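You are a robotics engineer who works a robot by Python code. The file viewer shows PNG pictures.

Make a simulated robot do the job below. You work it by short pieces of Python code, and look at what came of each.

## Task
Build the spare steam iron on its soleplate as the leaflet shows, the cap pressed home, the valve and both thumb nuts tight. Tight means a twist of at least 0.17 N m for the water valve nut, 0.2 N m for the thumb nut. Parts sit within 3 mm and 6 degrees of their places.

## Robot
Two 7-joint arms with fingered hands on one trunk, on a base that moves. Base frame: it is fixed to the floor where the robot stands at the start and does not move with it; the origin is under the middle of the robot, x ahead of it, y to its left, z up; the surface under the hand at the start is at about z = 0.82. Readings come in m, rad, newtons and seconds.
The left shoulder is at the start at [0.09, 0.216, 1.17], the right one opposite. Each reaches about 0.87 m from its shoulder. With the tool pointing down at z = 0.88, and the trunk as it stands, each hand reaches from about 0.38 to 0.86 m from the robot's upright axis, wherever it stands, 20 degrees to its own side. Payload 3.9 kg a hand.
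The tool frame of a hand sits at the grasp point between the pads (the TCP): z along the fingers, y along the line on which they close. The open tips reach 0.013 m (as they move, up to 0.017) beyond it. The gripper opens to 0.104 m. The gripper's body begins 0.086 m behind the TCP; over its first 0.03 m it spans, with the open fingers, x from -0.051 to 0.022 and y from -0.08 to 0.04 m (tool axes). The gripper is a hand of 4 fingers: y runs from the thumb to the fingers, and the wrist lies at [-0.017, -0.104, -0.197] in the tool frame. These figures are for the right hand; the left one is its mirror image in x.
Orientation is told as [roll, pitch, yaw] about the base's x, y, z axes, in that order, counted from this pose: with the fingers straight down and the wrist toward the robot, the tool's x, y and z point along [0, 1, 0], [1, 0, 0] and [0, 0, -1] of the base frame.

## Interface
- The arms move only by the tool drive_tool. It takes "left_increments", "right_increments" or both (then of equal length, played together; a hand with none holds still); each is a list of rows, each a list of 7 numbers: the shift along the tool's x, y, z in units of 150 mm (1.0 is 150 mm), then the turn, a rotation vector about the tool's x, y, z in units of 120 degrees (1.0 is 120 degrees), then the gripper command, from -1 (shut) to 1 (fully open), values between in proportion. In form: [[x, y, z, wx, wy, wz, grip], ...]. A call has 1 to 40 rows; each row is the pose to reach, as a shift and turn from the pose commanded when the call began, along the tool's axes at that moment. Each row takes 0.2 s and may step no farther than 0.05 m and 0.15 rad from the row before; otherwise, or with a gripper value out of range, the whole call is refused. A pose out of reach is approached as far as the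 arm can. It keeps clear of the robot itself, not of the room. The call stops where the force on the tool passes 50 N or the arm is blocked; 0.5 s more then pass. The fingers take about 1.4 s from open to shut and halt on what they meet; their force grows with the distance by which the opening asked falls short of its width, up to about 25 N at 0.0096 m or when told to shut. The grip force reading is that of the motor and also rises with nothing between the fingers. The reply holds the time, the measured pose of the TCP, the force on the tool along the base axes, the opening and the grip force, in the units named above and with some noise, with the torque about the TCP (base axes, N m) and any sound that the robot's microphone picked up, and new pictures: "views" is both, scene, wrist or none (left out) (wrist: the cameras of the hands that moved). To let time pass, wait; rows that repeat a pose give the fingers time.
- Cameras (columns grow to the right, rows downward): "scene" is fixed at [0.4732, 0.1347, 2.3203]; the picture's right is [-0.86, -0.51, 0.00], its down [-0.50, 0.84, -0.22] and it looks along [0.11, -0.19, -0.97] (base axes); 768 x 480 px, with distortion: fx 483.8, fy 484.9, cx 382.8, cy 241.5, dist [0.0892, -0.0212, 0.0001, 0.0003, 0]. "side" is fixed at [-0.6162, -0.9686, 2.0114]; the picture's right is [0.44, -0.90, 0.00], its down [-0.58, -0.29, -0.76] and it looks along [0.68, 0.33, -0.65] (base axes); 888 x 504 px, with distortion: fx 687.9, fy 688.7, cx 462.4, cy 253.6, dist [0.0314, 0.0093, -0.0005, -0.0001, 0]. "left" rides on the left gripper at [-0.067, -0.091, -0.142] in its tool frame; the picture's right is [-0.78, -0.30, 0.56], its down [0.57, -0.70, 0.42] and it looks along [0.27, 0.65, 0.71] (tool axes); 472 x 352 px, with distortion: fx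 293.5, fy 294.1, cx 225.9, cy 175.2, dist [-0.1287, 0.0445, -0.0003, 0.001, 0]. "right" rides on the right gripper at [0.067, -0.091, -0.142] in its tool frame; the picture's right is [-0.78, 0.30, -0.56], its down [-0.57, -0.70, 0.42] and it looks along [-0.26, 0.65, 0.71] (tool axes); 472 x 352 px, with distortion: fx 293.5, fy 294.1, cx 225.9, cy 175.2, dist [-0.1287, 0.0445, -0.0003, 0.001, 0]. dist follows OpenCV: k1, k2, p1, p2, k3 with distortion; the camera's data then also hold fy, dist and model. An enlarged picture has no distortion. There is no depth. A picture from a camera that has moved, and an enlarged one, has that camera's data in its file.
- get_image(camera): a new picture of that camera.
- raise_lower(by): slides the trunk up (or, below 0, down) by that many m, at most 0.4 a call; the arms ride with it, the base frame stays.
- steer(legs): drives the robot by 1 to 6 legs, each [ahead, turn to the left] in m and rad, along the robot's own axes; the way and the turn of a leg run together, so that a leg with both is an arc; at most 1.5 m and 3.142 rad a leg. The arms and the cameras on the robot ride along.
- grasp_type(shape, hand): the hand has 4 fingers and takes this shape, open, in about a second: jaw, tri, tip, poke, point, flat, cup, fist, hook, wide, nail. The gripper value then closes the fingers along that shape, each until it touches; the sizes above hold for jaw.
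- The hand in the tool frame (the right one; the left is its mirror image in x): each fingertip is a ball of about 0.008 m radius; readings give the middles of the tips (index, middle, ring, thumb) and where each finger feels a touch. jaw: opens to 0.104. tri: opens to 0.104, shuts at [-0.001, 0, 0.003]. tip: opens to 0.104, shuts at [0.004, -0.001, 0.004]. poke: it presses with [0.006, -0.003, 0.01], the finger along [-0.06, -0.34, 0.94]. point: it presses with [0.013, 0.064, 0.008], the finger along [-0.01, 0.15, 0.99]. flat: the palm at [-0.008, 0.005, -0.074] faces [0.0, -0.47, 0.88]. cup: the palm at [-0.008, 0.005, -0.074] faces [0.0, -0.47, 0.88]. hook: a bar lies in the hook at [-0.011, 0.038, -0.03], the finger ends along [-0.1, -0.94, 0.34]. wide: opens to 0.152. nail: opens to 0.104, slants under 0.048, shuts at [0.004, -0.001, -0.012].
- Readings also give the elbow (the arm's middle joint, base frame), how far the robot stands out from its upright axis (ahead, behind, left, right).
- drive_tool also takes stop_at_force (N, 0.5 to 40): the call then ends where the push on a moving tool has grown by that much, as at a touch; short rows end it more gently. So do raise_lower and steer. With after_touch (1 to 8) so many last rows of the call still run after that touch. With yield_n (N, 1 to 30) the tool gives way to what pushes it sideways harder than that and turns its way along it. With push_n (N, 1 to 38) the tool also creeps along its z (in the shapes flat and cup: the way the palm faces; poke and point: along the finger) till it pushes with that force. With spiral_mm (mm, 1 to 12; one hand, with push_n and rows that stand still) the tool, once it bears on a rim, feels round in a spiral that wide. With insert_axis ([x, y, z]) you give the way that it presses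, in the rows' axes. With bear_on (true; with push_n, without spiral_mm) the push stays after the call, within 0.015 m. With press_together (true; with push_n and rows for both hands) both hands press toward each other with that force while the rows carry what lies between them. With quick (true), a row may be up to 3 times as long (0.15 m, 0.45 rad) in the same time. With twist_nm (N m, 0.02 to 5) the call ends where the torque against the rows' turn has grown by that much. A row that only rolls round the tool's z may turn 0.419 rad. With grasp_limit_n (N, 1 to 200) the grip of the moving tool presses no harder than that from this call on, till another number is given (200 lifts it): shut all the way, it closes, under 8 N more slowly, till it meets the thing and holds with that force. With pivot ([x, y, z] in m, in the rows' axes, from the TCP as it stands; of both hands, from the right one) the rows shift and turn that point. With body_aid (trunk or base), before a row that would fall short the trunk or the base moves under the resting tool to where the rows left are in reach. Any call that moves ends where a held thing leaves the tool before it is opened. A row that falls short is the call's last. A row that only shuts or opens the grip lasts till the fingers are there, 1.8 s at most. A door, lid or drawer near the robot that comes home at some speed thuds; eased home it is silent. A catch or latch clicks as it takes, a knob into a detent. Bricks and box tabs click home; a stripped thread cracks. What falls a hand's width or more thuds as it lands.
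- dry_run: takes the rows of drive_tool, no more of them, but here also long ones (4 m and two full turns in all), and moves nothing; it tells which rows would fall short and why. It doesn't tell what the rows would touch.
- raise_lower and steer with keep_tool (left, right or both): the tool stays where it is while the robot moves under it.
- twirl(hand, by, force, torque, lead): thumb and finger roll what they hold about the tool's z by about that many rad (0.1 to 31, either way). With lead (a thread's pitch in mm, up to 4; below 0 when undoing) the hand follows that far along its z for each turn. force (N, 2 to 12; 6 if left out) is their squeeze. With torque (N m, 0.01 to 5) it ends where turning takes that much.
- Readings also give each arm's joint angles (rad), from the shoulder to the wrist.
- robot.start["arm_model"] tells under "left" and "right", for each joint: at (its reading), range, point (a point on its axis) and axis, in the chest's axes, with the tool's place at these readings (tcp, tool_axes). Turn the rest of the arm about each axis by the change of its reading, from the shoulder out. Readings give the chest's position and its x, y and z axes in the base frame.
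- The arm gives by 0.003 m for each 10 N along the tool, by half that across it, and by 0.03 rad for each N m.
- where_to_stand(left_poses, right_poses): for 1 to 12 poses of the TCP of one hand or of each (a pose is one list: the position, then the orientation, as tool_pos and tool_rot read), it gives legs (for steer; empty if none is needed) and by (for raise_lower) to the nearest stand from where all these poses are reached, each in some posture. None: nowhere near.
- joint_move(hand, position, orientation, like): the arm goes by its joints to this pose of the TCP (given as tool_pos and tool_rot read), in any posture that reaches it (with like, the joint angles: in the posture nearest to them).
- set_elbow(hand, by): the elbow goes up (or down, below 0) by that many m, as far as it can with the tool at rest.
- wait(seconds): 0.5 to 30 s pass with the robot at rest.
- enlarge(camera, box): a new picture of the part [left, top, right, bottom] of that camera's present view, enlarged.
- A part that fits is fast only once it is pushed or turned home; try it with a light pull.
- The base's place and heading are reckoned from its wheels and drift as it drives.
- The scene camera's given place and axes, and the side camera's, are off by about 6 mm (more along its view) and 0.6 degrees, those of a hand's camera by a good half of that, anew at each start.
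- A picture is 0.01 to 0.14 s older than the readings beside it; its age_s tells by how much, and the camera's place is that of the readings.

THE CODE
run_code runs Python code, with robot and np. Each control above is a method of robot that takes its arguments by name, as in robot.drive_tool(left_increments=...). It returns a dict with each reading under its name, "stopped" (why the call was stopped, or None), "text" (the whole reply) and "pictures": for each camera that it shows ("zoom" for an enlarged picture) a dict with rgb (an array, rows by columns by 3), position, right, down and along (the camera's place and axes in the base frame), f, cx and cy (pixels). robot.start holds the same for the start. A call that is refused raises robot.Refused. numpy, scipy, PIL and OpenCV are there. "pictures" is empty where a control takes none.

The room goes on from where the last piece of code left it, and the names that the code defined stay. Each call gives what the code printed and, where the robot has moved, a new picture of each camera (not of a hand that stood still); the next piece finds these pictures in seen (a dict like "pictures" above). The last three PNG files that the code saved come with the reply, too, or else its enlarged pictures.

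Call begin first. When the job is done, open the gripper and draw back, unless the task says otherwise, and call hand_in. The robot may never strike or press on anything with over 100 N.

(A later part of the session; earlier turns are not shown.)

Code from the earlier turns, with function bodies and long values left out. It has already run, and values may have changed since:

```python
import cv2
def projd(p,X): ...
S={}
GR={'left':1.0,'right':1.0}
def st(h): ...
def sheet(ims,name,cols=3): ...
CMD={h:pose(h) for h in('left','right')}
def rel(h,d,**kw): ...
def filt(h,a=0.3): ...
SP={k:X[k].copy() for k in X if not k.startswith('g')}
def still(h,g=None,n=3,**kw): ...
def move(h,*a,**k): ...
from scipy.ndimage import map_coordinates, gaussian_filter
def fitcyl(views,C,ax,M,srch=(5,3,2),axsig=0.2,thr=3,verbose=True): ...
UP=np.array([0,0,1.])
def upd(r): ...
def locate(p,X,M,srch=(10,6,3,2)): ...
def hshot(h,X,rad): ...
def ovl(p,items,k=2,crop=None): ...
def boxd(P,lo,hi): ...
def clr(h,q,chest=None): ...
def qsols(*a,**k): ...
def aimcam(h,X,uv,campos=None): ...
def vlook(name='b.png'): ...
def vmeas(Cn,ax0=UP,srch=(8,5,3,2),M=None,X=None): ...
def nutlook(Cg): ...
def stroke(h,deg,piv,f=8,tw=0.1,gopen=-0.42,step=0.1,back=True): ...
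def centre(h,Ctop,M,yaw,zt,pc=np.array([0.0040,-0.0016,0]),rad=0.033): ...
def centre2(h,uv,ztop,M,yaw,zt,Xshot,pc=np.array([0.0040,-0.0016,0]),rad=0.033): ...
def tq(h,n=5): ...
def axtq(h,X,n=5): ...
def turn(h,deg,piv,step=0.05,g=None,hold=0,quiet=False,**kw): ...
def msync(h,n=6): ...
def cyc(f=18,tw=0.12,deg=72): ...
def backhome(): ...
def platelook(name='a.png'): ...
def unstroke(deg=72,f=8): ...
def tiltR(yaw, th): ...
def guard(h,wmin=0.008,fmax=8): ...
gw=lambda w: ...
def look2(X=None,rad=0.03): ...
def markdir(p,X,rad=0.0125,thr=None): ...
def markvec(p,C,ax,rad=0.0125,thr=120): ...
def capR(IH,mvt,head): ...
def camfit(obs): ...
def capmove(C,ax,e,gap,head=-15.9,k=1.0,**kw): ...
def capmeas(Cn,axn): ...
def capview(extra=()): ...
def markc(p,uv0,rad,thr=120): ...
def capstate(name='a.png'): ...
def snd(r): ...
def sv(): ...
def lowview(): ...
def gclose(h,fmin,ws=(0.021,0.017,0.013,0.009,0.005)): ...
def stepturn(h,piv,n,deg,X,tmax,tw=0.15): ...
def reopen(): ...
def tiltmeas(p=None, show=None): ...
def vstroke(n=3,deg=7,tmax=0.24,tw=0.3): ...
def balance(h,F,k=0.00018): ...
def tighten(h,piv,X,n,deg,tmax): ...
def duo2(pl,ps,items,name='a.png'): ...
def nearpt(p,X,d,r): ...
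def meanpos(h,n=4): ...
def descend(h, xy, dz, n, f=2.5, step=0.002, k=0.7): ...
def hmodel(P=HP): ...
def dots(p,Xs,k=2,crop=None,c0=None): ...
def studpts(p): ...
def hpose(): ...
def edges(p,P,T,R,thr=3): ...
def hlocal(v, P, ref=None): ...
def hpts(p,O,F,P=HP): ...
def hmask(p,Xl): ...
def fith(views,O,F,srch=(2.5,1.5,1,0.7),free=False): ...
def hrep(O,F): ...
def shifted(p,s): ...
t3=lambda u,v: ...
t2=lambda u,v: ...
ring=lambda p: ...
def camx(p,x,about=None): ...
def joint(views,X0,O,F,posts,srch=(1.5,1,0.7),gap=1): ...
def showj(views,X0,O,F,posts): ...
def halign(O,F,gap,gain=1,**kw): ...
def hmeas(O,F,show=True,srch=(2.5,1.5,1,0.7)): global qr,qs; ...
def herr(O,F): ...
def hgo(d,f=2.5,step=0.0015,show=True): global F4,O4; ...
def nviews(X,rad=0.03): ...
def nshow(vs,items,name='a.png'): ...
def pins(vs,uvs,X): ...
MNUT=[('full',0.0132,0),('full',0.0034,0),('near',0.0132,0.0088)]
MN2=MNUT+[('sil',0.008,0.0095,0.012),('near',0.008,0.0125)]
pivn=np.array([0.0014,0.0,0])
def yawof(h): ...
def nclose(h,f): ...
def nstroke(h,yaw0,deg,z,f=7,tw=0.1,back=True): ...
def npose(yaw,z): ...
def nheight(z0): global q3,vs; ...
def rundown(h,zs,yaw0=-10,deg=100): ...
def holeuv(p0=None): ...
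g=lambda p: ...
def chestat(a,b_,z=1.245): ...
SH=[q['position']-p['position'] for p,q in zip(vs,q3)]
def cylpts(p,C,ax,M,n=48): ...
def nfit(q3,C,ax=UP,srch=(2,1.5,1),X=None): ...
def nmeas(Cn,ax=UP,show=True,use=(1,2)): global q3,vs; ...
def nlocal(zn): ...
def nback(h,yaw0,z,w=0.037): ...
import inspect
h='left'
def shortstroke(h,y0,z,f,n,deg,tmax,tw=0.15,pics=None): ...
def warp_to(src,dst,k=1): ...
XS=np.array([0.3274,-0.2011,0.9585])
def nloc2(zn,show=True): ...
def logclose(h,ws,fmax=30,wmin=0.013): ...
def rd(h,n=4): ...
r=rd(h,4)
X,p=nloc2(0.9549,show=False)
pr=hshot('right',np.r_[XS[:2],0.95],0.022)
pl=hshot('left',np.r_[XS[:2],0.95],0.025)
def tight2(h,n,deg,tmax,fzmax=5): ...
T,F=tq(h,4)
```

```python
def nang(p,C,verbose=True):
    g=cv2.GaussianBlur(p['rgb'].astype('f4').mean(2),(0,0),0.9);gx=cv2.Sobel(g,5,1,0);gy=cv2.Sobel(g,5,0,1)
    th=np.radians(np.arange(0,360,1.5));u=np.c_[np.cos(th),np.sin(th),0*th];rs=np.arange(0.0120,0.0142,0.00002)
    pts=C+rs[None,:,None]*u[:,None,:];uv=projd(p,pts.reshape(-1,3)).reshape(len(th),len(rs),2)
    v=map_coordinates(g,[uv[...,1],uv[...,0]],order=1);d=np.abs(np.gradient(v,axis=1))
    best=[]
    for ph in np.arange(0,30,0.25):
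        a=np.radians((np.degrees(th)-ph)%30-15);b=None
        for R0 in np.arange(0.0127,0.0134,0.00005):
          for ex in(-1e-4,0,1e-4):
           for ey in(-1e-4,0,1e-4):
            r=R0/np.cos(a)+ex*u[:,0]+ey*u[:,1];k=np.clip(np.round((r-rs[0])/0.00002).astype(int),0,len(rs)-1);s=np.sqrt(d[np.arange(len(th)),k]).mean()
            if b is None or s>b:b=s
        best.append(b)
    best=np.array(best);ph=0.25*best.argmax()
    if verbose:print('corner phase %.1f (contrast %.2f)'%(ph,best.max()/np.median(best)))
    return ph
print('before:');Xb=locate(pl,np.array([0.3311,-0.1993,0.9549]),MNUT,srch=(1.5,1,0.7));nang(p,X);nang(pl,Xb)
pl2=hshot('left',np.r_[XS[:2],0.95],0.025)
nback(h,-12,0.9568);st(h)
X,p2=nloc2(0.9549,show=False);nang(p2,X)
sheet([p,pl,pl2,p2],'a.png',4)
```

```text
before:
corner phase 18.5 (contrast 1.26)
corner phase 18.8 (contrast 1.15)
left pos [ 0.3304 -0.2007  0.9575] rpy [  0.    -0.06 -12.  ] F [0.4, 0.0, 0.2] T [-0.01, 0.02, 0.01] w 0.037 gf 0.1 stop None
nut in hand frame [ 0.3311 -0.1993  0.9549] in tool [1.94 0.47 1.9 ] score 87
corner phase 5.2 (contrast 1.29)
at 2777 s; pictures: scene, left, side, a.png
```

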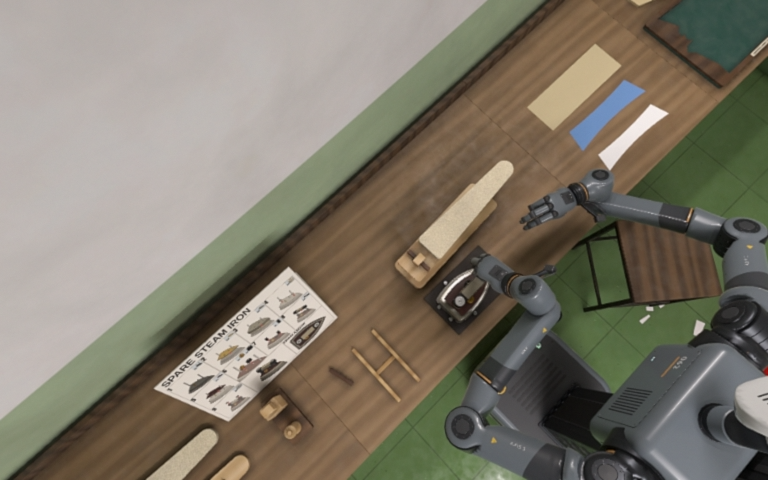

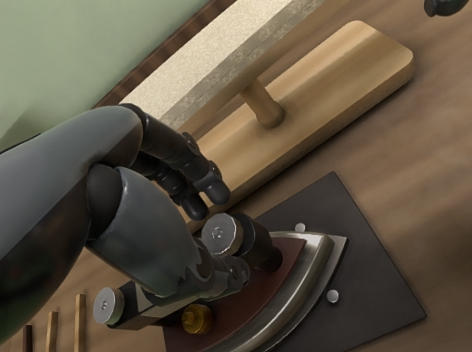

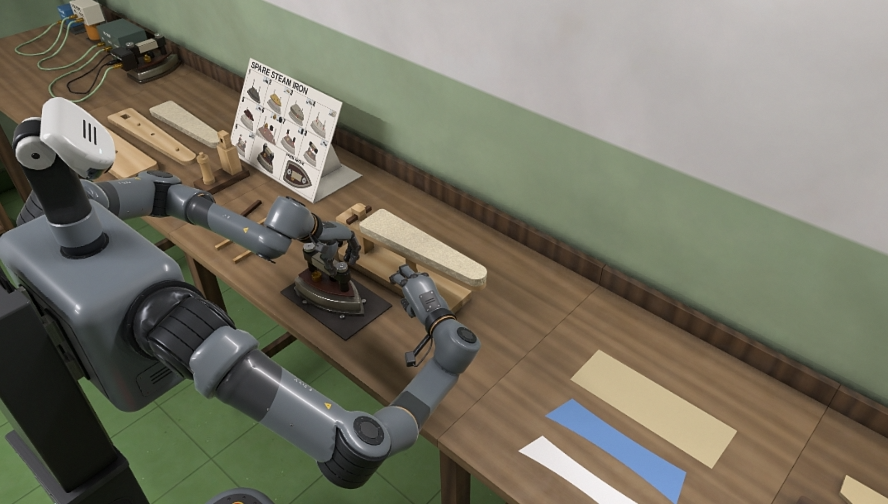

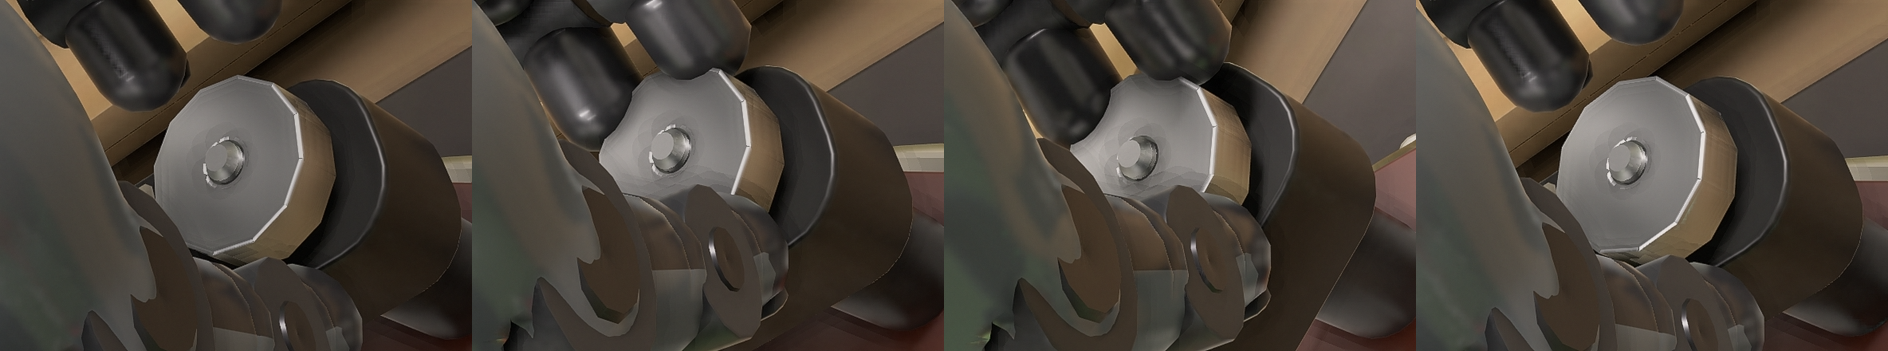

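```python
XH=np.array([0.3300,-0.1997,0])
move(h,*npose(-12,0.9562),stop_at_force=4);st(h)
logclose(h,(0.026,0.0205,0.017,0.0135,0.010,0.006),wmin=0.013,fmax=22)
T,F=tq(h,4);print(T.round(3),F.round(1))
```

```text
left pos [ 0.3303 -0.2006  0.9574] rpy [  0.    -0.06 -12.18] F [0.6, 0.0, 0.2] T [-0.03, -0.03, -0.01] w 0.037 gf 0.0 stop None
cmd 0.026 w 0.025 gf 0.1 Ftool [-0.9 -0.3  0.3] 
    tips [[-9.3, 19.9, 3.8], [11.2, 21.0, 3.3], [0.2, -22.4, 3.0]] touch None
cmd 0.0205 w 0.0212 gf 2.8 Ftool [ 0.1 -0.3 -0.1] 
    tips [[-8.5, 19.5, 3.9], [10.0, 17.9, 3.8], [-0.1, -18.9, 3.1]] touch [[-5.0, 13.2, 3.9], [6.6, 12.2, 4.4], None, [-0.7, -12.1, 2.8]]
cmd 0.017 w 0.0208 gf 10.6 Ftool [-0.4 -2.2 -0.6] 
    tips [[-8.1, 17.1, 2.7], [11.6, 16.5, 3.2], [-0.4, -17.0, 1.9]] touch [[-5.0, 13.1, 2.5], [6.9, 12.5, 3.0], None, [-0.4, -12.0, 2.5]]
cmd 0.0135 w 0.0179 gf 13.6 Ftool [ 0.1 -1.9 -0.2] 
    tips [[-7.9, 17.4, 4.0], [11.6, 16.5, 3.2], [0.0, -17.5, 2.8]] touch [[-5.2, 12.6, 4.4], [7.5, 11.6, 3.0], None, [-0.6, -11.2, 2.7]]
cmd 0.01 w 0.0172 gf 19.4 Ftool [-0.5 -1.9  0.7] 
    tips [[-7.9, 17.4, 4.0], [11.6, 16.5, 3.2], [0.4, -18.3, 3.2]] touch [[-5.9, 13.1, 3.2], [8.5, 12.0, 3.0], None, [-0.1, -11.5, 2.9]]
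cmd 0.006 w 0.0163 gf 25.0 Ftool [ 0.7 -2.1 -0.5] 
    tips [[-7.9, 17.4, 4.0], [11.6, 16.5, 3.2], [1.0, -16.8, 3.1]] touch [[-5.3, 12.7, 3.5], [7.6, 12.1, 3.7], None, [-0.3, -11.5, 2.3]]
[-0.005 -0.01  -0.053] [-2.4  0.1  0.1]
at 2785 s; pictures: scene, left, side
```

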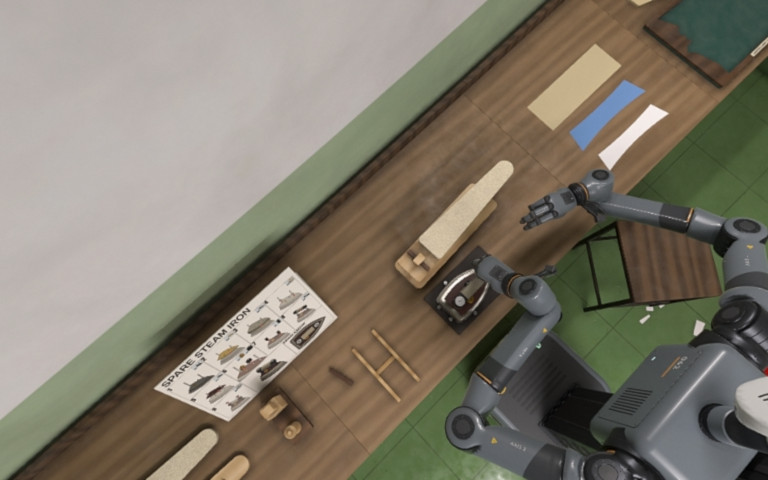

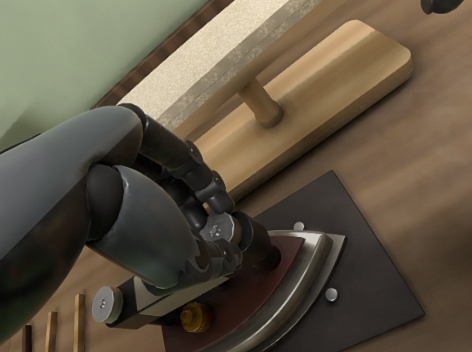

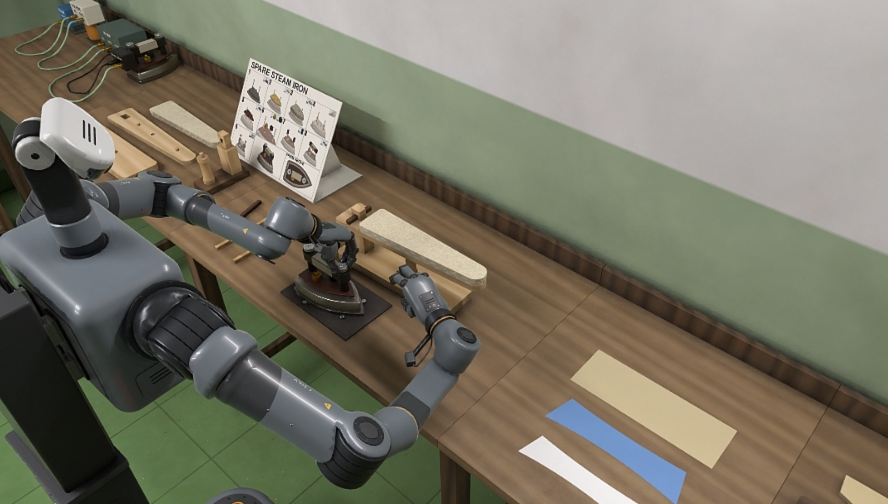

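```python
balance(h,F)
GR[h]=gw(0.002)
print(tight2(h,8,4,0.30))
```

```text
yaw -16.0 t 0.039 Ftool [ 2.2 -2.2 -1.7] w 0.0171 gf 25.1 touch [[-5, 14, 3], [8, 12, 3], None, [0, -10, 2]]
  yaw -19.9 t 0.116 Ftool [ 2.2 -3.1 -2.1] w 0.0172 gf 25.1 touch [[-5, 13, 3], [8, 12, 3], None, [-1, -11, 2]]
  yaw -23.6 t 0.198 Ftool [ 2.3  1.4 -0.7] w 0.0172 gf 24.8 touch [[-5, 13, 4], [7, 13, 3], None, [0, -11, 2]]
  yaw -27.9 t 0.180 Ftool [ 0.2 -0.1 -0.2] w 0.0171 gf 25.5 touch [[-4, 14, 4], [9, 12, 3], None, [1, -12, 2]]
  yaw -31.8 t 0.136 Ftool [ 1.3 -0.2 -0.2] w 0.017 gf 24.7 touch [[-4, 13, 3], [8, 12, 2], None, [-1, -11, 3]]
  yaw -35.6 t 0.221 Ftool [ 3.  -1.1 -0.4] w 0.0173 gf 25.4 touch [[-6, 14, 3], [7, 12, 3], None, [0, -11, 3]]
  yaw -39.8 t 0.212 Ftool [-0.3 -0.2 -0.5] w 0.0167 gf 24.9 touch [[-5, 12, 3], [8, 13, 3], None, [1, -11, 4]]
  yaw -43.3 t 0.224 Ftool [ 2.4  0.2 -0.5] w 0.0167 gf 24.8 touch [[-5, 12, 2], [9, 14, 4], None, [0, -11, 3]]
[np.float64(0.039), np.float64(0.116), np.float64(0.198), np.float64(0.18), np.float64(0.136), np.float64(0.221), np.float64(0.212), np.float64(0.224)]
at 2808 s; pictures: scene, left, side
```

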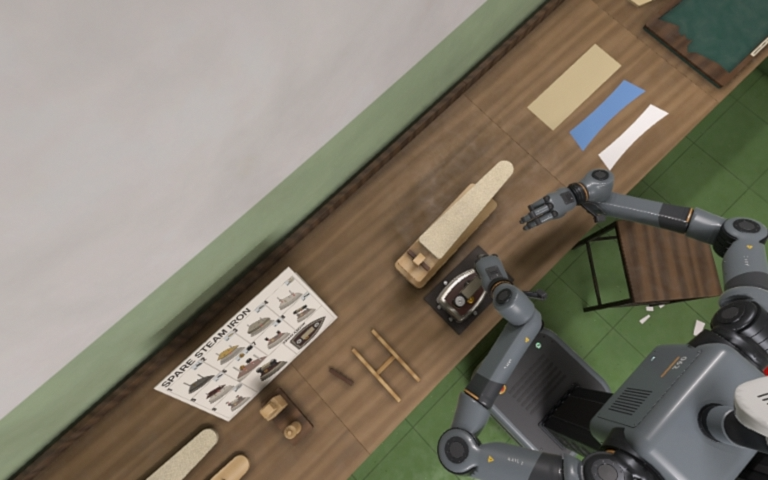

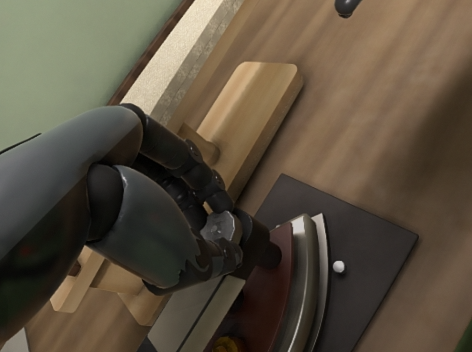

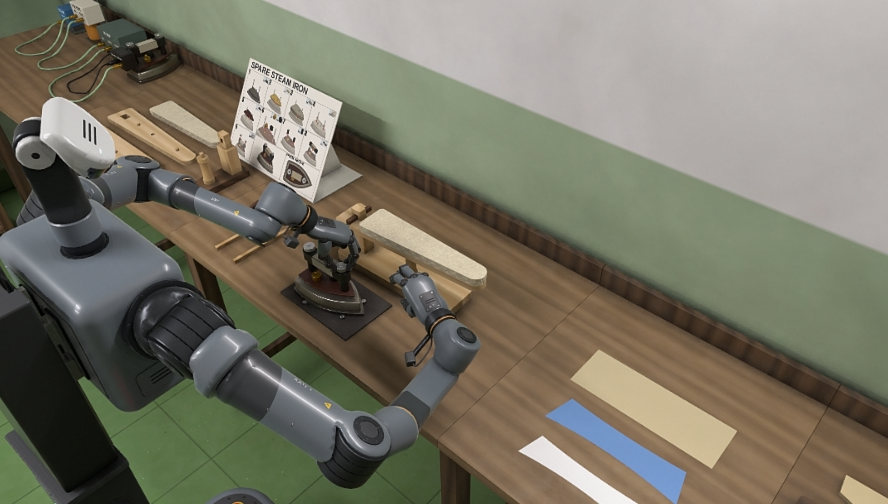

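```python
nback(h,-12,0.9568);st(h)
X,p3=nloc2(0.9549,show=False);nang(p3,X)
Cn=np.r_[XS[:2],0.9549];vs=nviews(Cn-[0,0,0.006],0.02);q3=[shifted(p,s) for p,s in zip(vs,SH)]
C,ax=fitcyl(q3[1:],Cn,UP,MNUT,srch=(3,2,1.5,1,0.7),axsig=0.0001);nang(q3[1],C)
sheet([ovl(p3,[(X,UP,MN2)],2,(630,700)),ovl(q3[1],[(C,UP,MN2)],3,(630,700)),ovl(q3[2],[(C,UP,MN2)],2,(630,700))],'a.png',3)
```

```text
left pos [ 0.3288 -0.2017  0.9564] rpy [ -0.11   0.23 -12.23] F [0.2, 0.7, 0.2] T [0.04, 0.02, 0.0] w 0.037 gf 0.0 stop None
nut in hand frame [ 0.3318 -0.1996  0.9549] in tool [1.88 1.7  1.9 ] score 87
corner phase 16.8 (contrast 1.13)
fit C [ 0.3276 -0.2011  0.9548] tilt xy deg [-0. -0.] med res px 0.29
corner phase 19.0 (contrast 1.05)
at 2811 s; pictures: scene, left, side, a.png
```

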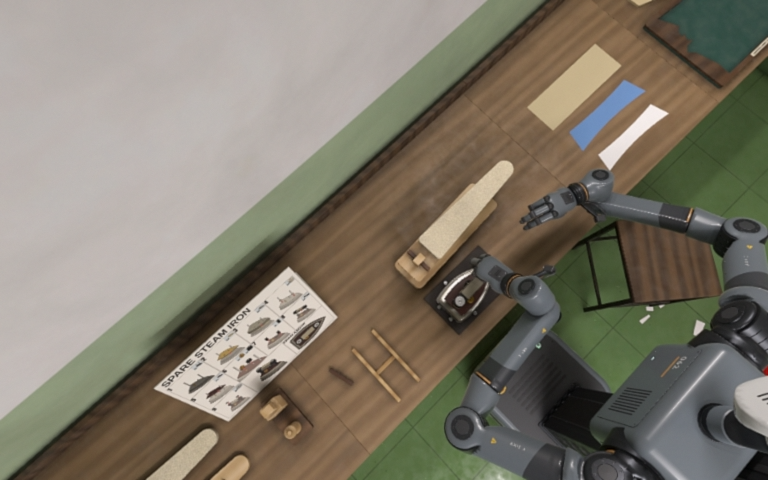

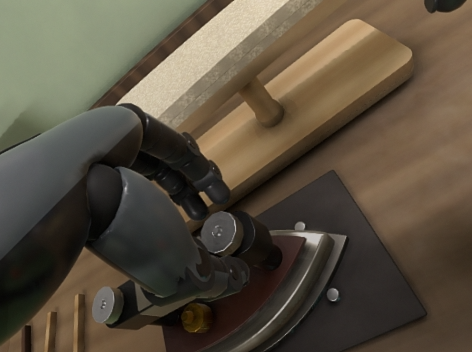

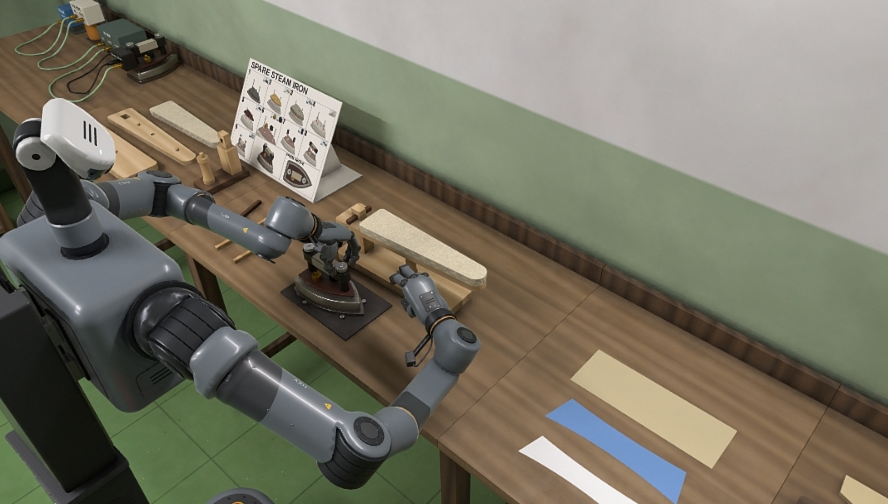

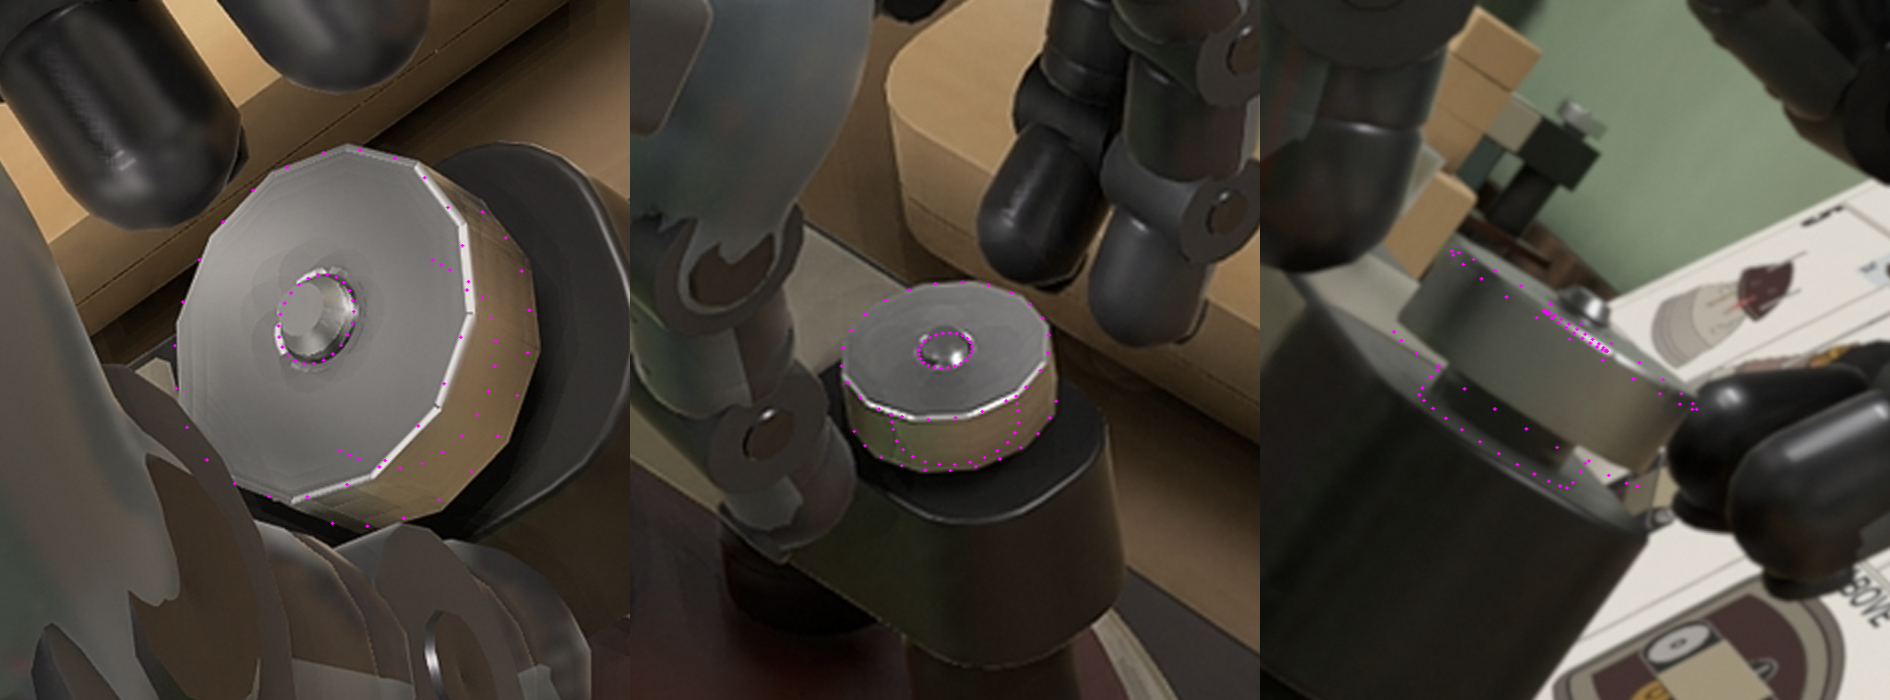

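```python
def hardstroke(h,y0,z,n,deg,tmax,zn=0.9549):
    move(h,*npose(y0,z),stop_at_force=4)
    for w in (0.026,0.0205,0.017,0.0125,0.007,0.002):
        still(h,g=gw(w),n=3,grasp_limit_n=200);t=S.get(h+'_touch');F=np.array(S[h+'_ft_force'])
        if w<0.02 and (t is None or t[3] is None or abs(F[2])>4.5 or S[h+'_grip_width']<0.0125):
            print('bad grip',w,S[h+'_grip_width'],F,t);still(h,g=gw(0.037),n=3);return None
        if w<0.02:balance(h,tq(h,2)[1])
    T,F=tq(h,4);print('grip w',S[h+'_grip_width'],'gf',S[h+'_finger_force'],'z',round(S[h+'_tool_pos'][2],4),'Tz %.3f'%T[2],F.round(1))
    o=tight2(h,n,deg,tmax)
    nback(h,y0,z+0.0006);X,p=nloc2(zn);nang(p,X);return o
XH=np.array([0.3303,-0.1996,0])
print(hardstroke(h,-12,0.9562,7,5,0.31))
```

```text
grip w 0.0148 gf 24.8 z 0.9552 Tz -0.183 [0.6 2.6 0.7]
  yaw -17.0 t -0.117 Ftool [ 3.3 -1.1 -0. ] w 0.0146 gf 24.1 touch [[-8, 12, 4], [9, 8, 4], None, [-2, -13, 4]]
  yaw -22.1 t 0.056 Ftool [ 1.5  0.3 -0.8] w 0.0154 gf 17.8 touch [[-7, 12, 5], [8, 9, 3], None, [-1, -12, 3]]
  yaw -26.7 t 0.122 Ftool [ 3.3  0.2 -1. ] w 0.0146 gf 25.1 touch [[-9, 12, 4], [8, 9, 3], None, [0, -10, 2]]
  yaw -31.6 t 0.138 Ftool [  9.3   1.7 -16.2] w 0.0035 gf 24.8 touch [[-10, 12, 10], None, None, [5, -7, 8]]
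off by [-2.0089 -1.0306 -5.7   ]
resync left [-2.0089 -1.0306 -5.7   ]
nut in hand frame [ 0.3265 -0.2027  0.9549] in tool [-2.42 -3.1   1.9 ] score 93
corner phase 20.5 (contrast 1.27)
[np.float64(-0.117), np.float64(0.056), np.float64(0.122), np.float64(0.138)]
at 2842 s; pictures: scene, left, side, a.png
```

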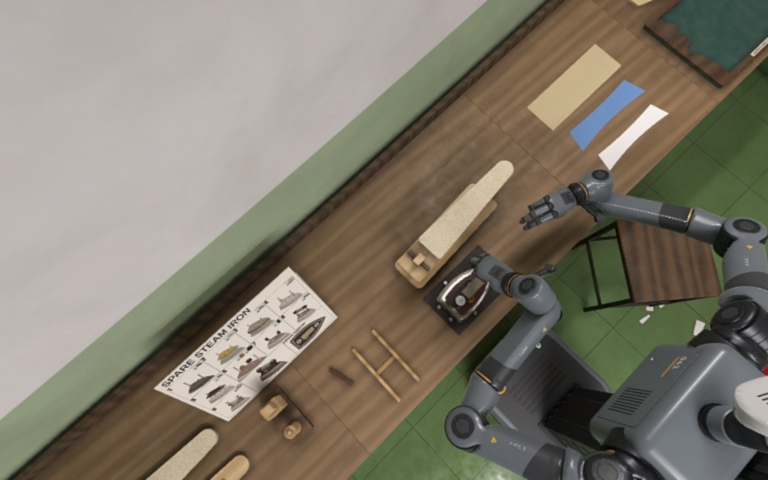

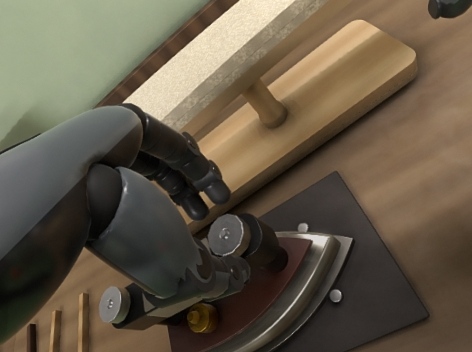

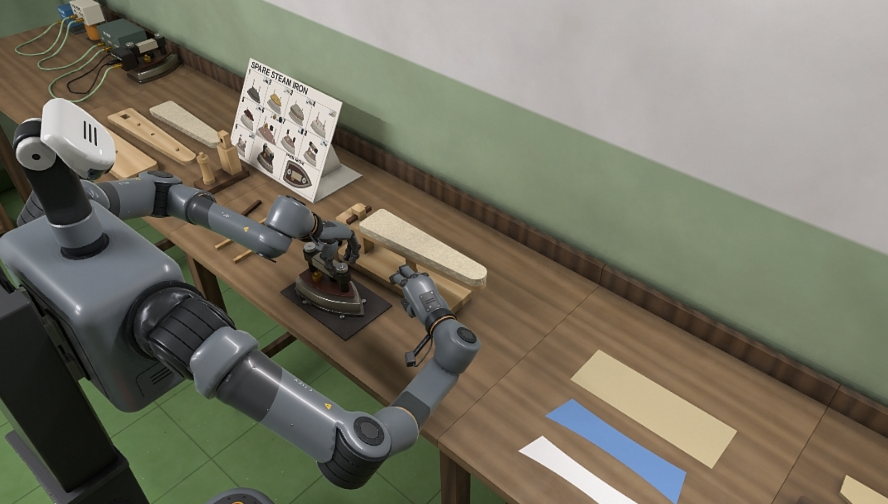

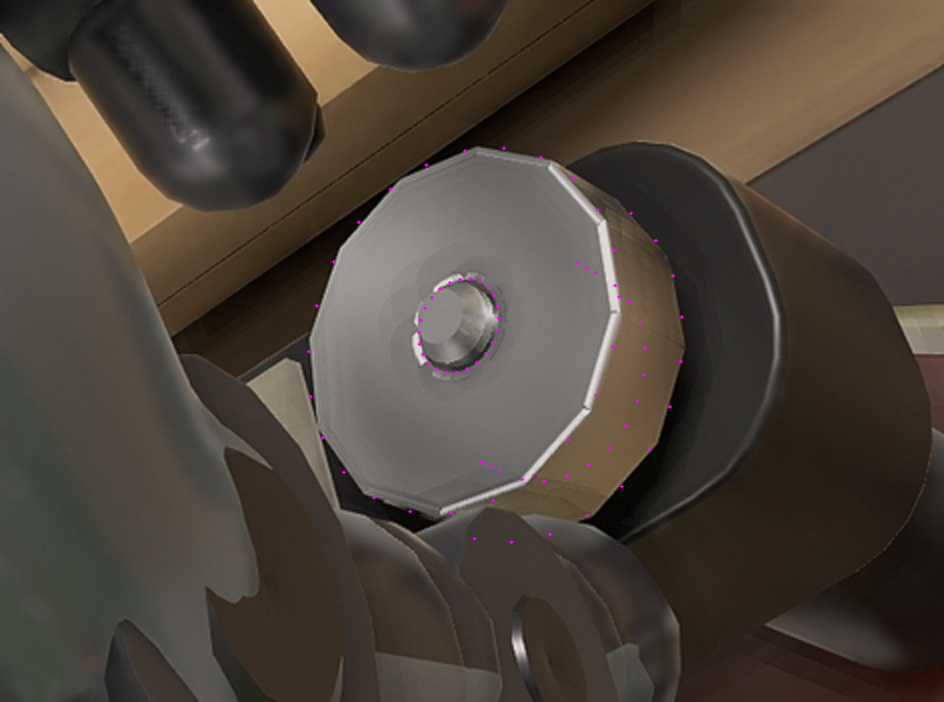

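```python
st(h)
def nworld(zn):
    global vs,q3
    Cn=np.r_[XS[:2],zn];vs=nviews(Cn-[0,0,0.006],0.02);q3=[shifted(p,s) for p,s in zip(vs,SH)]
    p=q3[1];best=None
    g=cv2.GaussianBlur(p['rgb'].astype('f4').mean(2),(0,0),1.0);gx=cv2.Sobel(g,5,1,0);gy=cv2.Sobel(g,5,0,1)
    th=np.linspace(0,2*np.pi,48,endpoint=False);u=np.c_[np.cos(th),np.sin(th),0*th]
    for dx in np.arange(-6,6.1,0.4):
        for dy in np.arange(-6,6.1,0.4):
            Xc=Cn+[dx/1e3,dy/1e3,0];sc=0
            for r,wt in((0.0132,1),(0.0034,0.7)):
                uv=projd(p,Xc+r*u);n=uv-uv.mean(0);n/=np.linalg.norm(n,axis=1)[:,None]
                v=abs(map_coordinates(gx,[uv[:,1],uv[:,0]],order=1)*n[:,0]+map_coordinates(gy,[uv[:,1],uv[:,0]],order=1)*n[:,1]);sc+=wt*np.minimum(v,60).mean()
            if best is None or sc>best[0]:best=(sc,Xc)
    C=locate(p,best[1],MNUT,srch=(1,0.7));print('nut by side camera',C.round(4));return C
C=nworld(0.9548);nang(q3[1],C)
X,p=nloc2(0.9548,show=False)
sheet([ovl(p,[(X,UP,MN2)],2,(630,700)),ovl(q3[1],[(C,UP,MN2)],3,(630,700)),ovl(q3[2],[(C,UP,MN2)],2,(630,700))],'a.png',3)
print(CMD[h][0],S[h+'_tool_pos'])
```

```text
left pos [ 0.3297 -0.2008  0.9615] rpy [  0.34   0.06 -11.83] F [1.0, 0.3, 0.3] T [0.0, 0.04, -0.01] w 0.038 gf 0.1 stop None
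nut by side camera [ 0.3259 -0.2027  0.9548]
corner phase 18.5 (contrast 1.06)
nut in hand frame [ 0.3266 -0.2027  0.9548] in tool [-2.36 -3.03  2.  ] score 92
[ 0.33   -0.201   0.9568] [np.float64(0.32974), np.float64(-0.2008), np.float64(0.9615)]
at 2842 s; pictures: a.png
```

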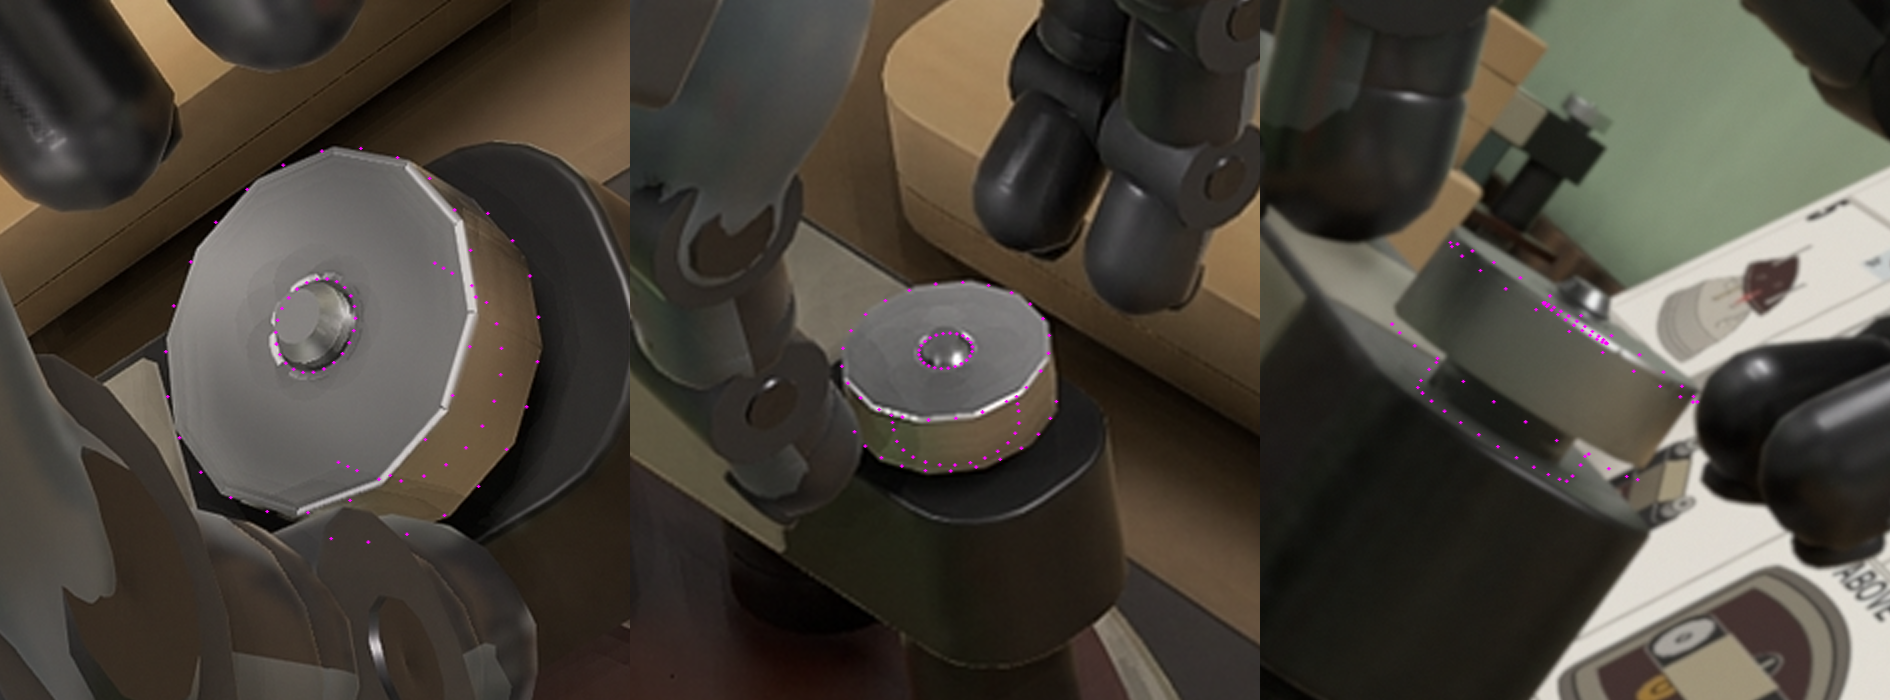

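```python
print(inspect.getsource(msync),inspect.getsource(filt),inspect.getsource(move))
msync(h);print(CMD[h][0])
XS=np.r_[C[:2],0.9585];SP['F']=XS.copy();XH=np.r_[XS[:2]+[0.003,0.0012],0]
nback(h,-10,0.9566);st(h)
X,p=nloc2(0.9548,show=False)
pr=hshot('right',np.r_[XS[:2],0.95],0.022)
sheet([ovl(p,[(X,UP,MN2)],2),cv2.resize(pr['rgb'],None,fx=2,fy=2,interpolation=cv2.INTER_CUBIC)],'a.png',2)
```

```text
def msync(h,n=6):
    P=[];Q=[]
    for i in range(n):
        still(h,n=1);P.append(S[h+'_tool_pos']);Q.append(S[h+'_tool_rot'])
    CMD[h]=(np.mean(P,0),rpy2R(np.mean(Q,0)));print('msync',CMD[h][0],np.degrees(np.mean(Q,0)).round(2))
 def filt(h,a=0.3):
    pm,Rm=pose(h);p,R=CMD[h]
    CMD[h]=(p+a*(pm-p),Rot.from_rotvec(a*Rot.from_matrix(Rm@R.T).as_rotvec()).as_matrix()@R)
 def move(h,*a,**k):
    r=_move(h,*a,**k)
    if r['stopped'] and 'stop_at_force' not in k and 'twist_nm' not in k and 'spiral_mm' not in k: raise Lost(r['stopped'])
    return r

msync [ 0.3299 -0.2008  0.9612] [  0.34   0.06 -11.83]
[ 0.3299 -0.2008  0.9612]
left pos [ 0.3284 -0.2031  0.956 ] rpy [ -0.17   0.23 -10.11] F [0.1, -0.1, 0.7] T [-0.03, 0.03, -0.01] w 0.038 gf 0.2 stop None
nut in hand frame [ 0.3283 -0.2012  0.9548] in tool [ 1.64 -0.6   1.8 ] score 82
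at 2845 s; pictures: scene, left, side, a.png
```

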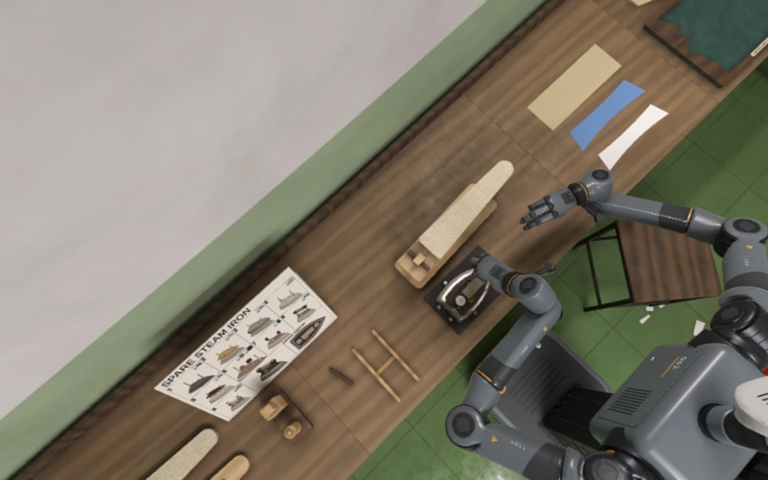

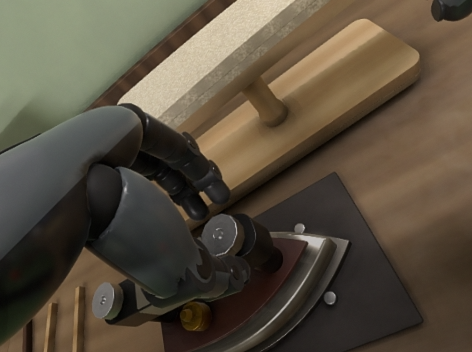

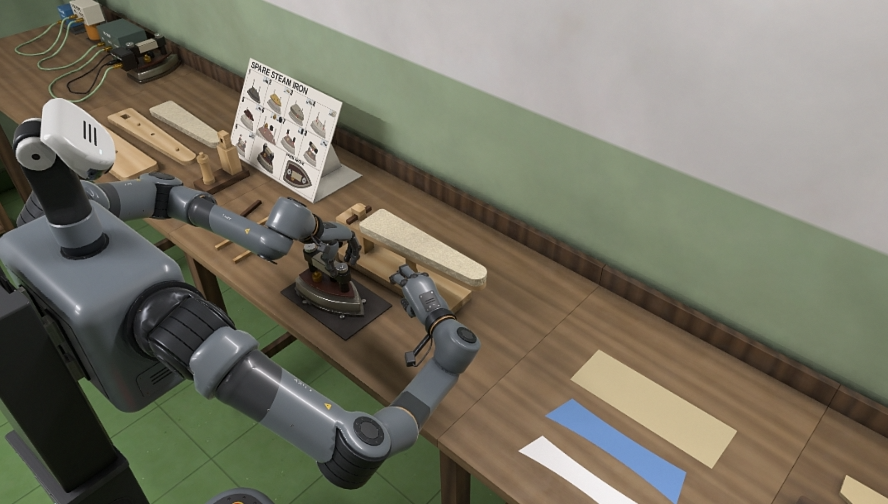

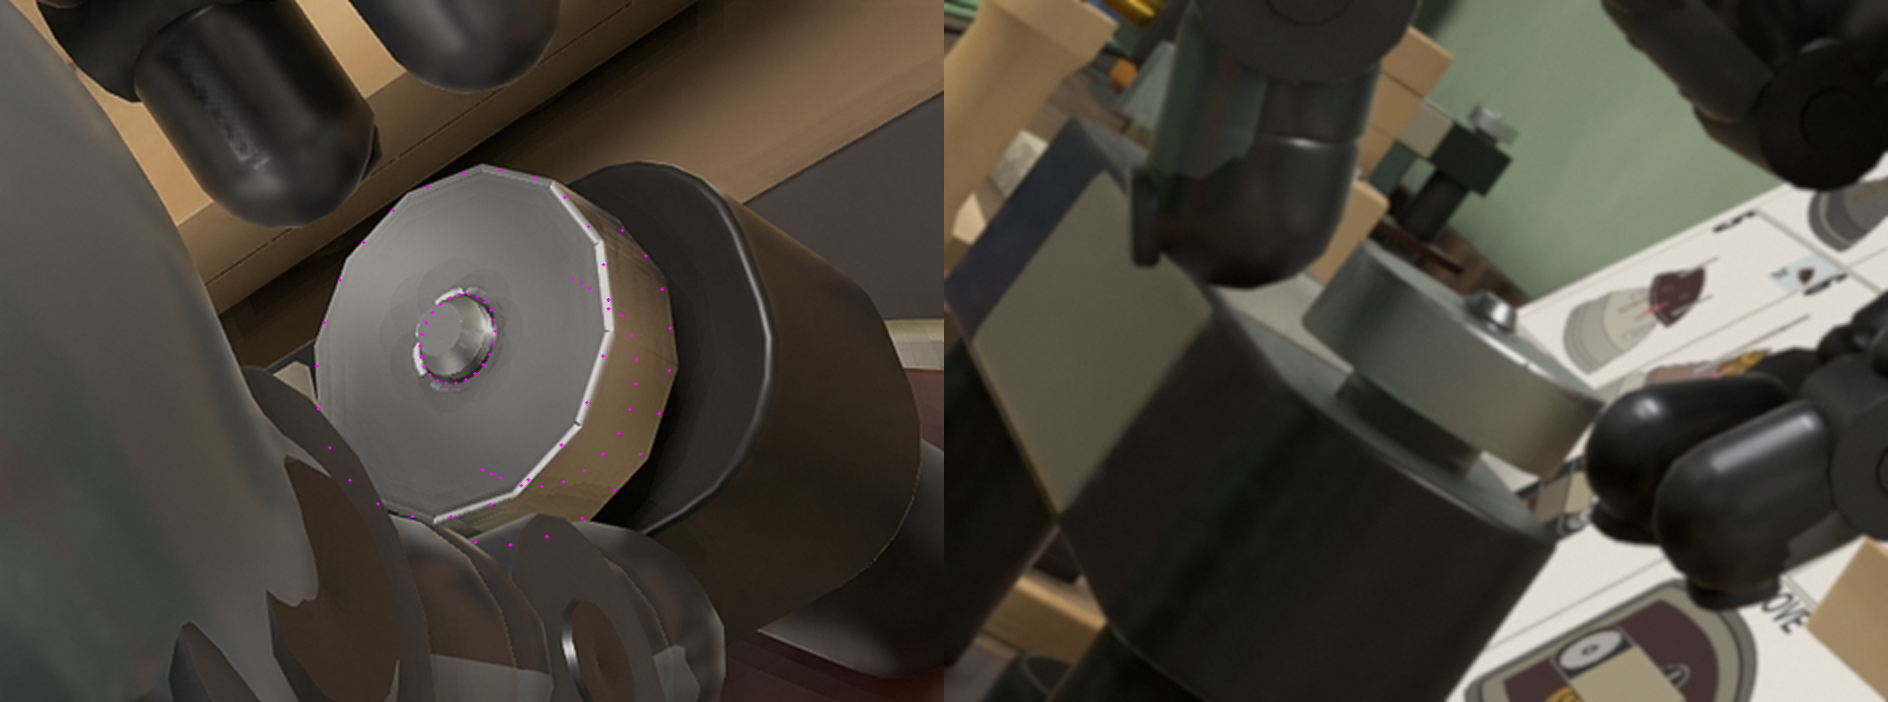

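```python
def tch():
    tc=S.get(h+'_touch');return None if tc is None else [None if x is None else (np.array(x)*1000).round(0).astype(int).tolist() for x in tc]
def gripok(F):
    tc=S.get(h+'_touch')
    return not(tc is None or tc[3] is None or tc[0] is None or tc[1] is None or max(tc[i][2] for i in(0,1,3))>0.006 or abs(F[2])>4 or S[h+'_grip_width']<0.0145)
def medgrip(h,f=16):
    for w in (0.026,0.0205,0.017):
        still(h,g=gw(w),n=3,grasp_limit_n=f)
        if w<0.025:print(' cmd',w,'w',S[h+'_grip_width'],'gf',S[h+'_finger_force'],(CMD[h][1].T@np.array(S[h+'_ft_force'])).round(1),tch())
    ok=gripok(S[h+'_ft_force'])
    if ok:
        still(h,g=gw(0.008),n=3,grasp_limit_n=f);T,F=tq(h,4);ok=gripok(F)
        print(' grip w',S[h+'_grip_width'],'gf',S[h+'_finger_force'],'z',round(S[h+'_tool_pos'][2],4),'Tz %.3f'%T[2],(CMD[h][1].T@F).round(1),tch())
    if not ok:print('bad grip');still(h,g=gw(0.037),n=3)
    return ok
def tight3(h,degs,tmax):
    out=[]
    for deg in degs:
        r=turn(h,deg,pivn,step=0.025,twist_nm=0.4,quiet=True);s_=snd(r)
        if s_:print(s_)
        T,F=tq(h,4);r_=-(CMD[h][1]@pivn);t=T[2]+r_[0]*F[1]-r_[1]*F[0];out.append(round(float(t),3))
        print('  yaw %.1f'%yawof(h),'t %.3f'%t,'Ftool',(CMD[h][1].T@F).round(1),'w',S[h+'_grip_width'],'gf',S[h+'_finger_force'],tch())
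        if r['stopped'] or t>tmax or not gripok(F):break
        if np.hypot(*F[:2])>2.5:balance(h,F)
    return out
if medgrip(h,16):
    print(tight3(h,[6,5,5,4,4,4,4],0.30))
nback(h,-10,0.9566);X,p=nloc2(0.9548);nang(p,X);st(h)
```

```text
cmd 0.0205 w 0.0223 gf 4.9 [ 0.6 -4.4 -0.1] [None, None, None, [1, -13, 4]]
 cmd 0.017 w 0.0202 gf 11.0 [ 0.4 -4.5  0. ] [[-6, 12, 3], [10, 11, 3], None, [1, -13, 3]]
 grip w 0.0204 gf 16.2 z 0.956 Tz 0.030 [ 0.3 -5.6  0.1] [[-6, 11, 3], [9, 12, 3], None, [1, -13, 2]]
  yaw -16.2 t 0.041 Ftool [-0.6 -6.4  0.1] w 0.0202 gf 16.3 [[-7, 12, 3], [8, 10, 3], None, [-2, -12, 3]]
  yaw -20.8 t 0.060 Ftool [ 1.  -3.3  0.5] w 0.0198 gf 16.1 [[-7, 12, 3], [8, 9, 4], None, [-2, -12, 2]]
  yaw -25.7 t 0.111 Ftool [ 1.6 -2.7 -0.2] w 0.0199 gf 16.3 [[-8, 13, 3], [7, 10, 2], None, [-1, -11, 3]]
  yaw -29.8 t 0.150 Ftool [ 1.1 -2.1  0.3] w 0.0195 gf 15.5 [[-8, 14, 4], [8, 10, 3], None, [-1, -10, 4]]
  yaw -33.4 t 0.184 Ftool [ 2.  -2.4 -0.3] w 0.0195 gf 15.8 [[-6, 13, 3], [8, 10, 3], None, [-1, -11, 3]]
  yaw -37.7 t 0.155 Ftool [ 1.5 -3.6 -0.6] w 0.0196 gf 16.1 [[-6, 15, 2], [7, 11, 3], None, [0, -11, 3]]
  yaw -41.6 t 0.176 Ftool [ 2.3  0.4 -0.3] w 0.0201 gf 15.8 [[-5, 15, 3], [6, 12, 3], None, [0, -12, 2]]
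[0.041, 0.06, 0.111, 0.15, 0.184, 0.155, 0.176]
nut in hand frame [ 0.3272 -0.2015  0.9548] in tool [ 1.14 -1.68  1.8 ] score 89
corner phase 19.2 (contrast 1.25)
left pos [ 0.3295 -0.2025  0.9563] rpy [  0.06  -0.29 -10.06] F [-0.6, 1.0, -0.2] T [-0.01, 0.01, 0.0] w 0.0376 gf 0.0 stop None
at 2871 s; pictures: scene, side, a.png
```

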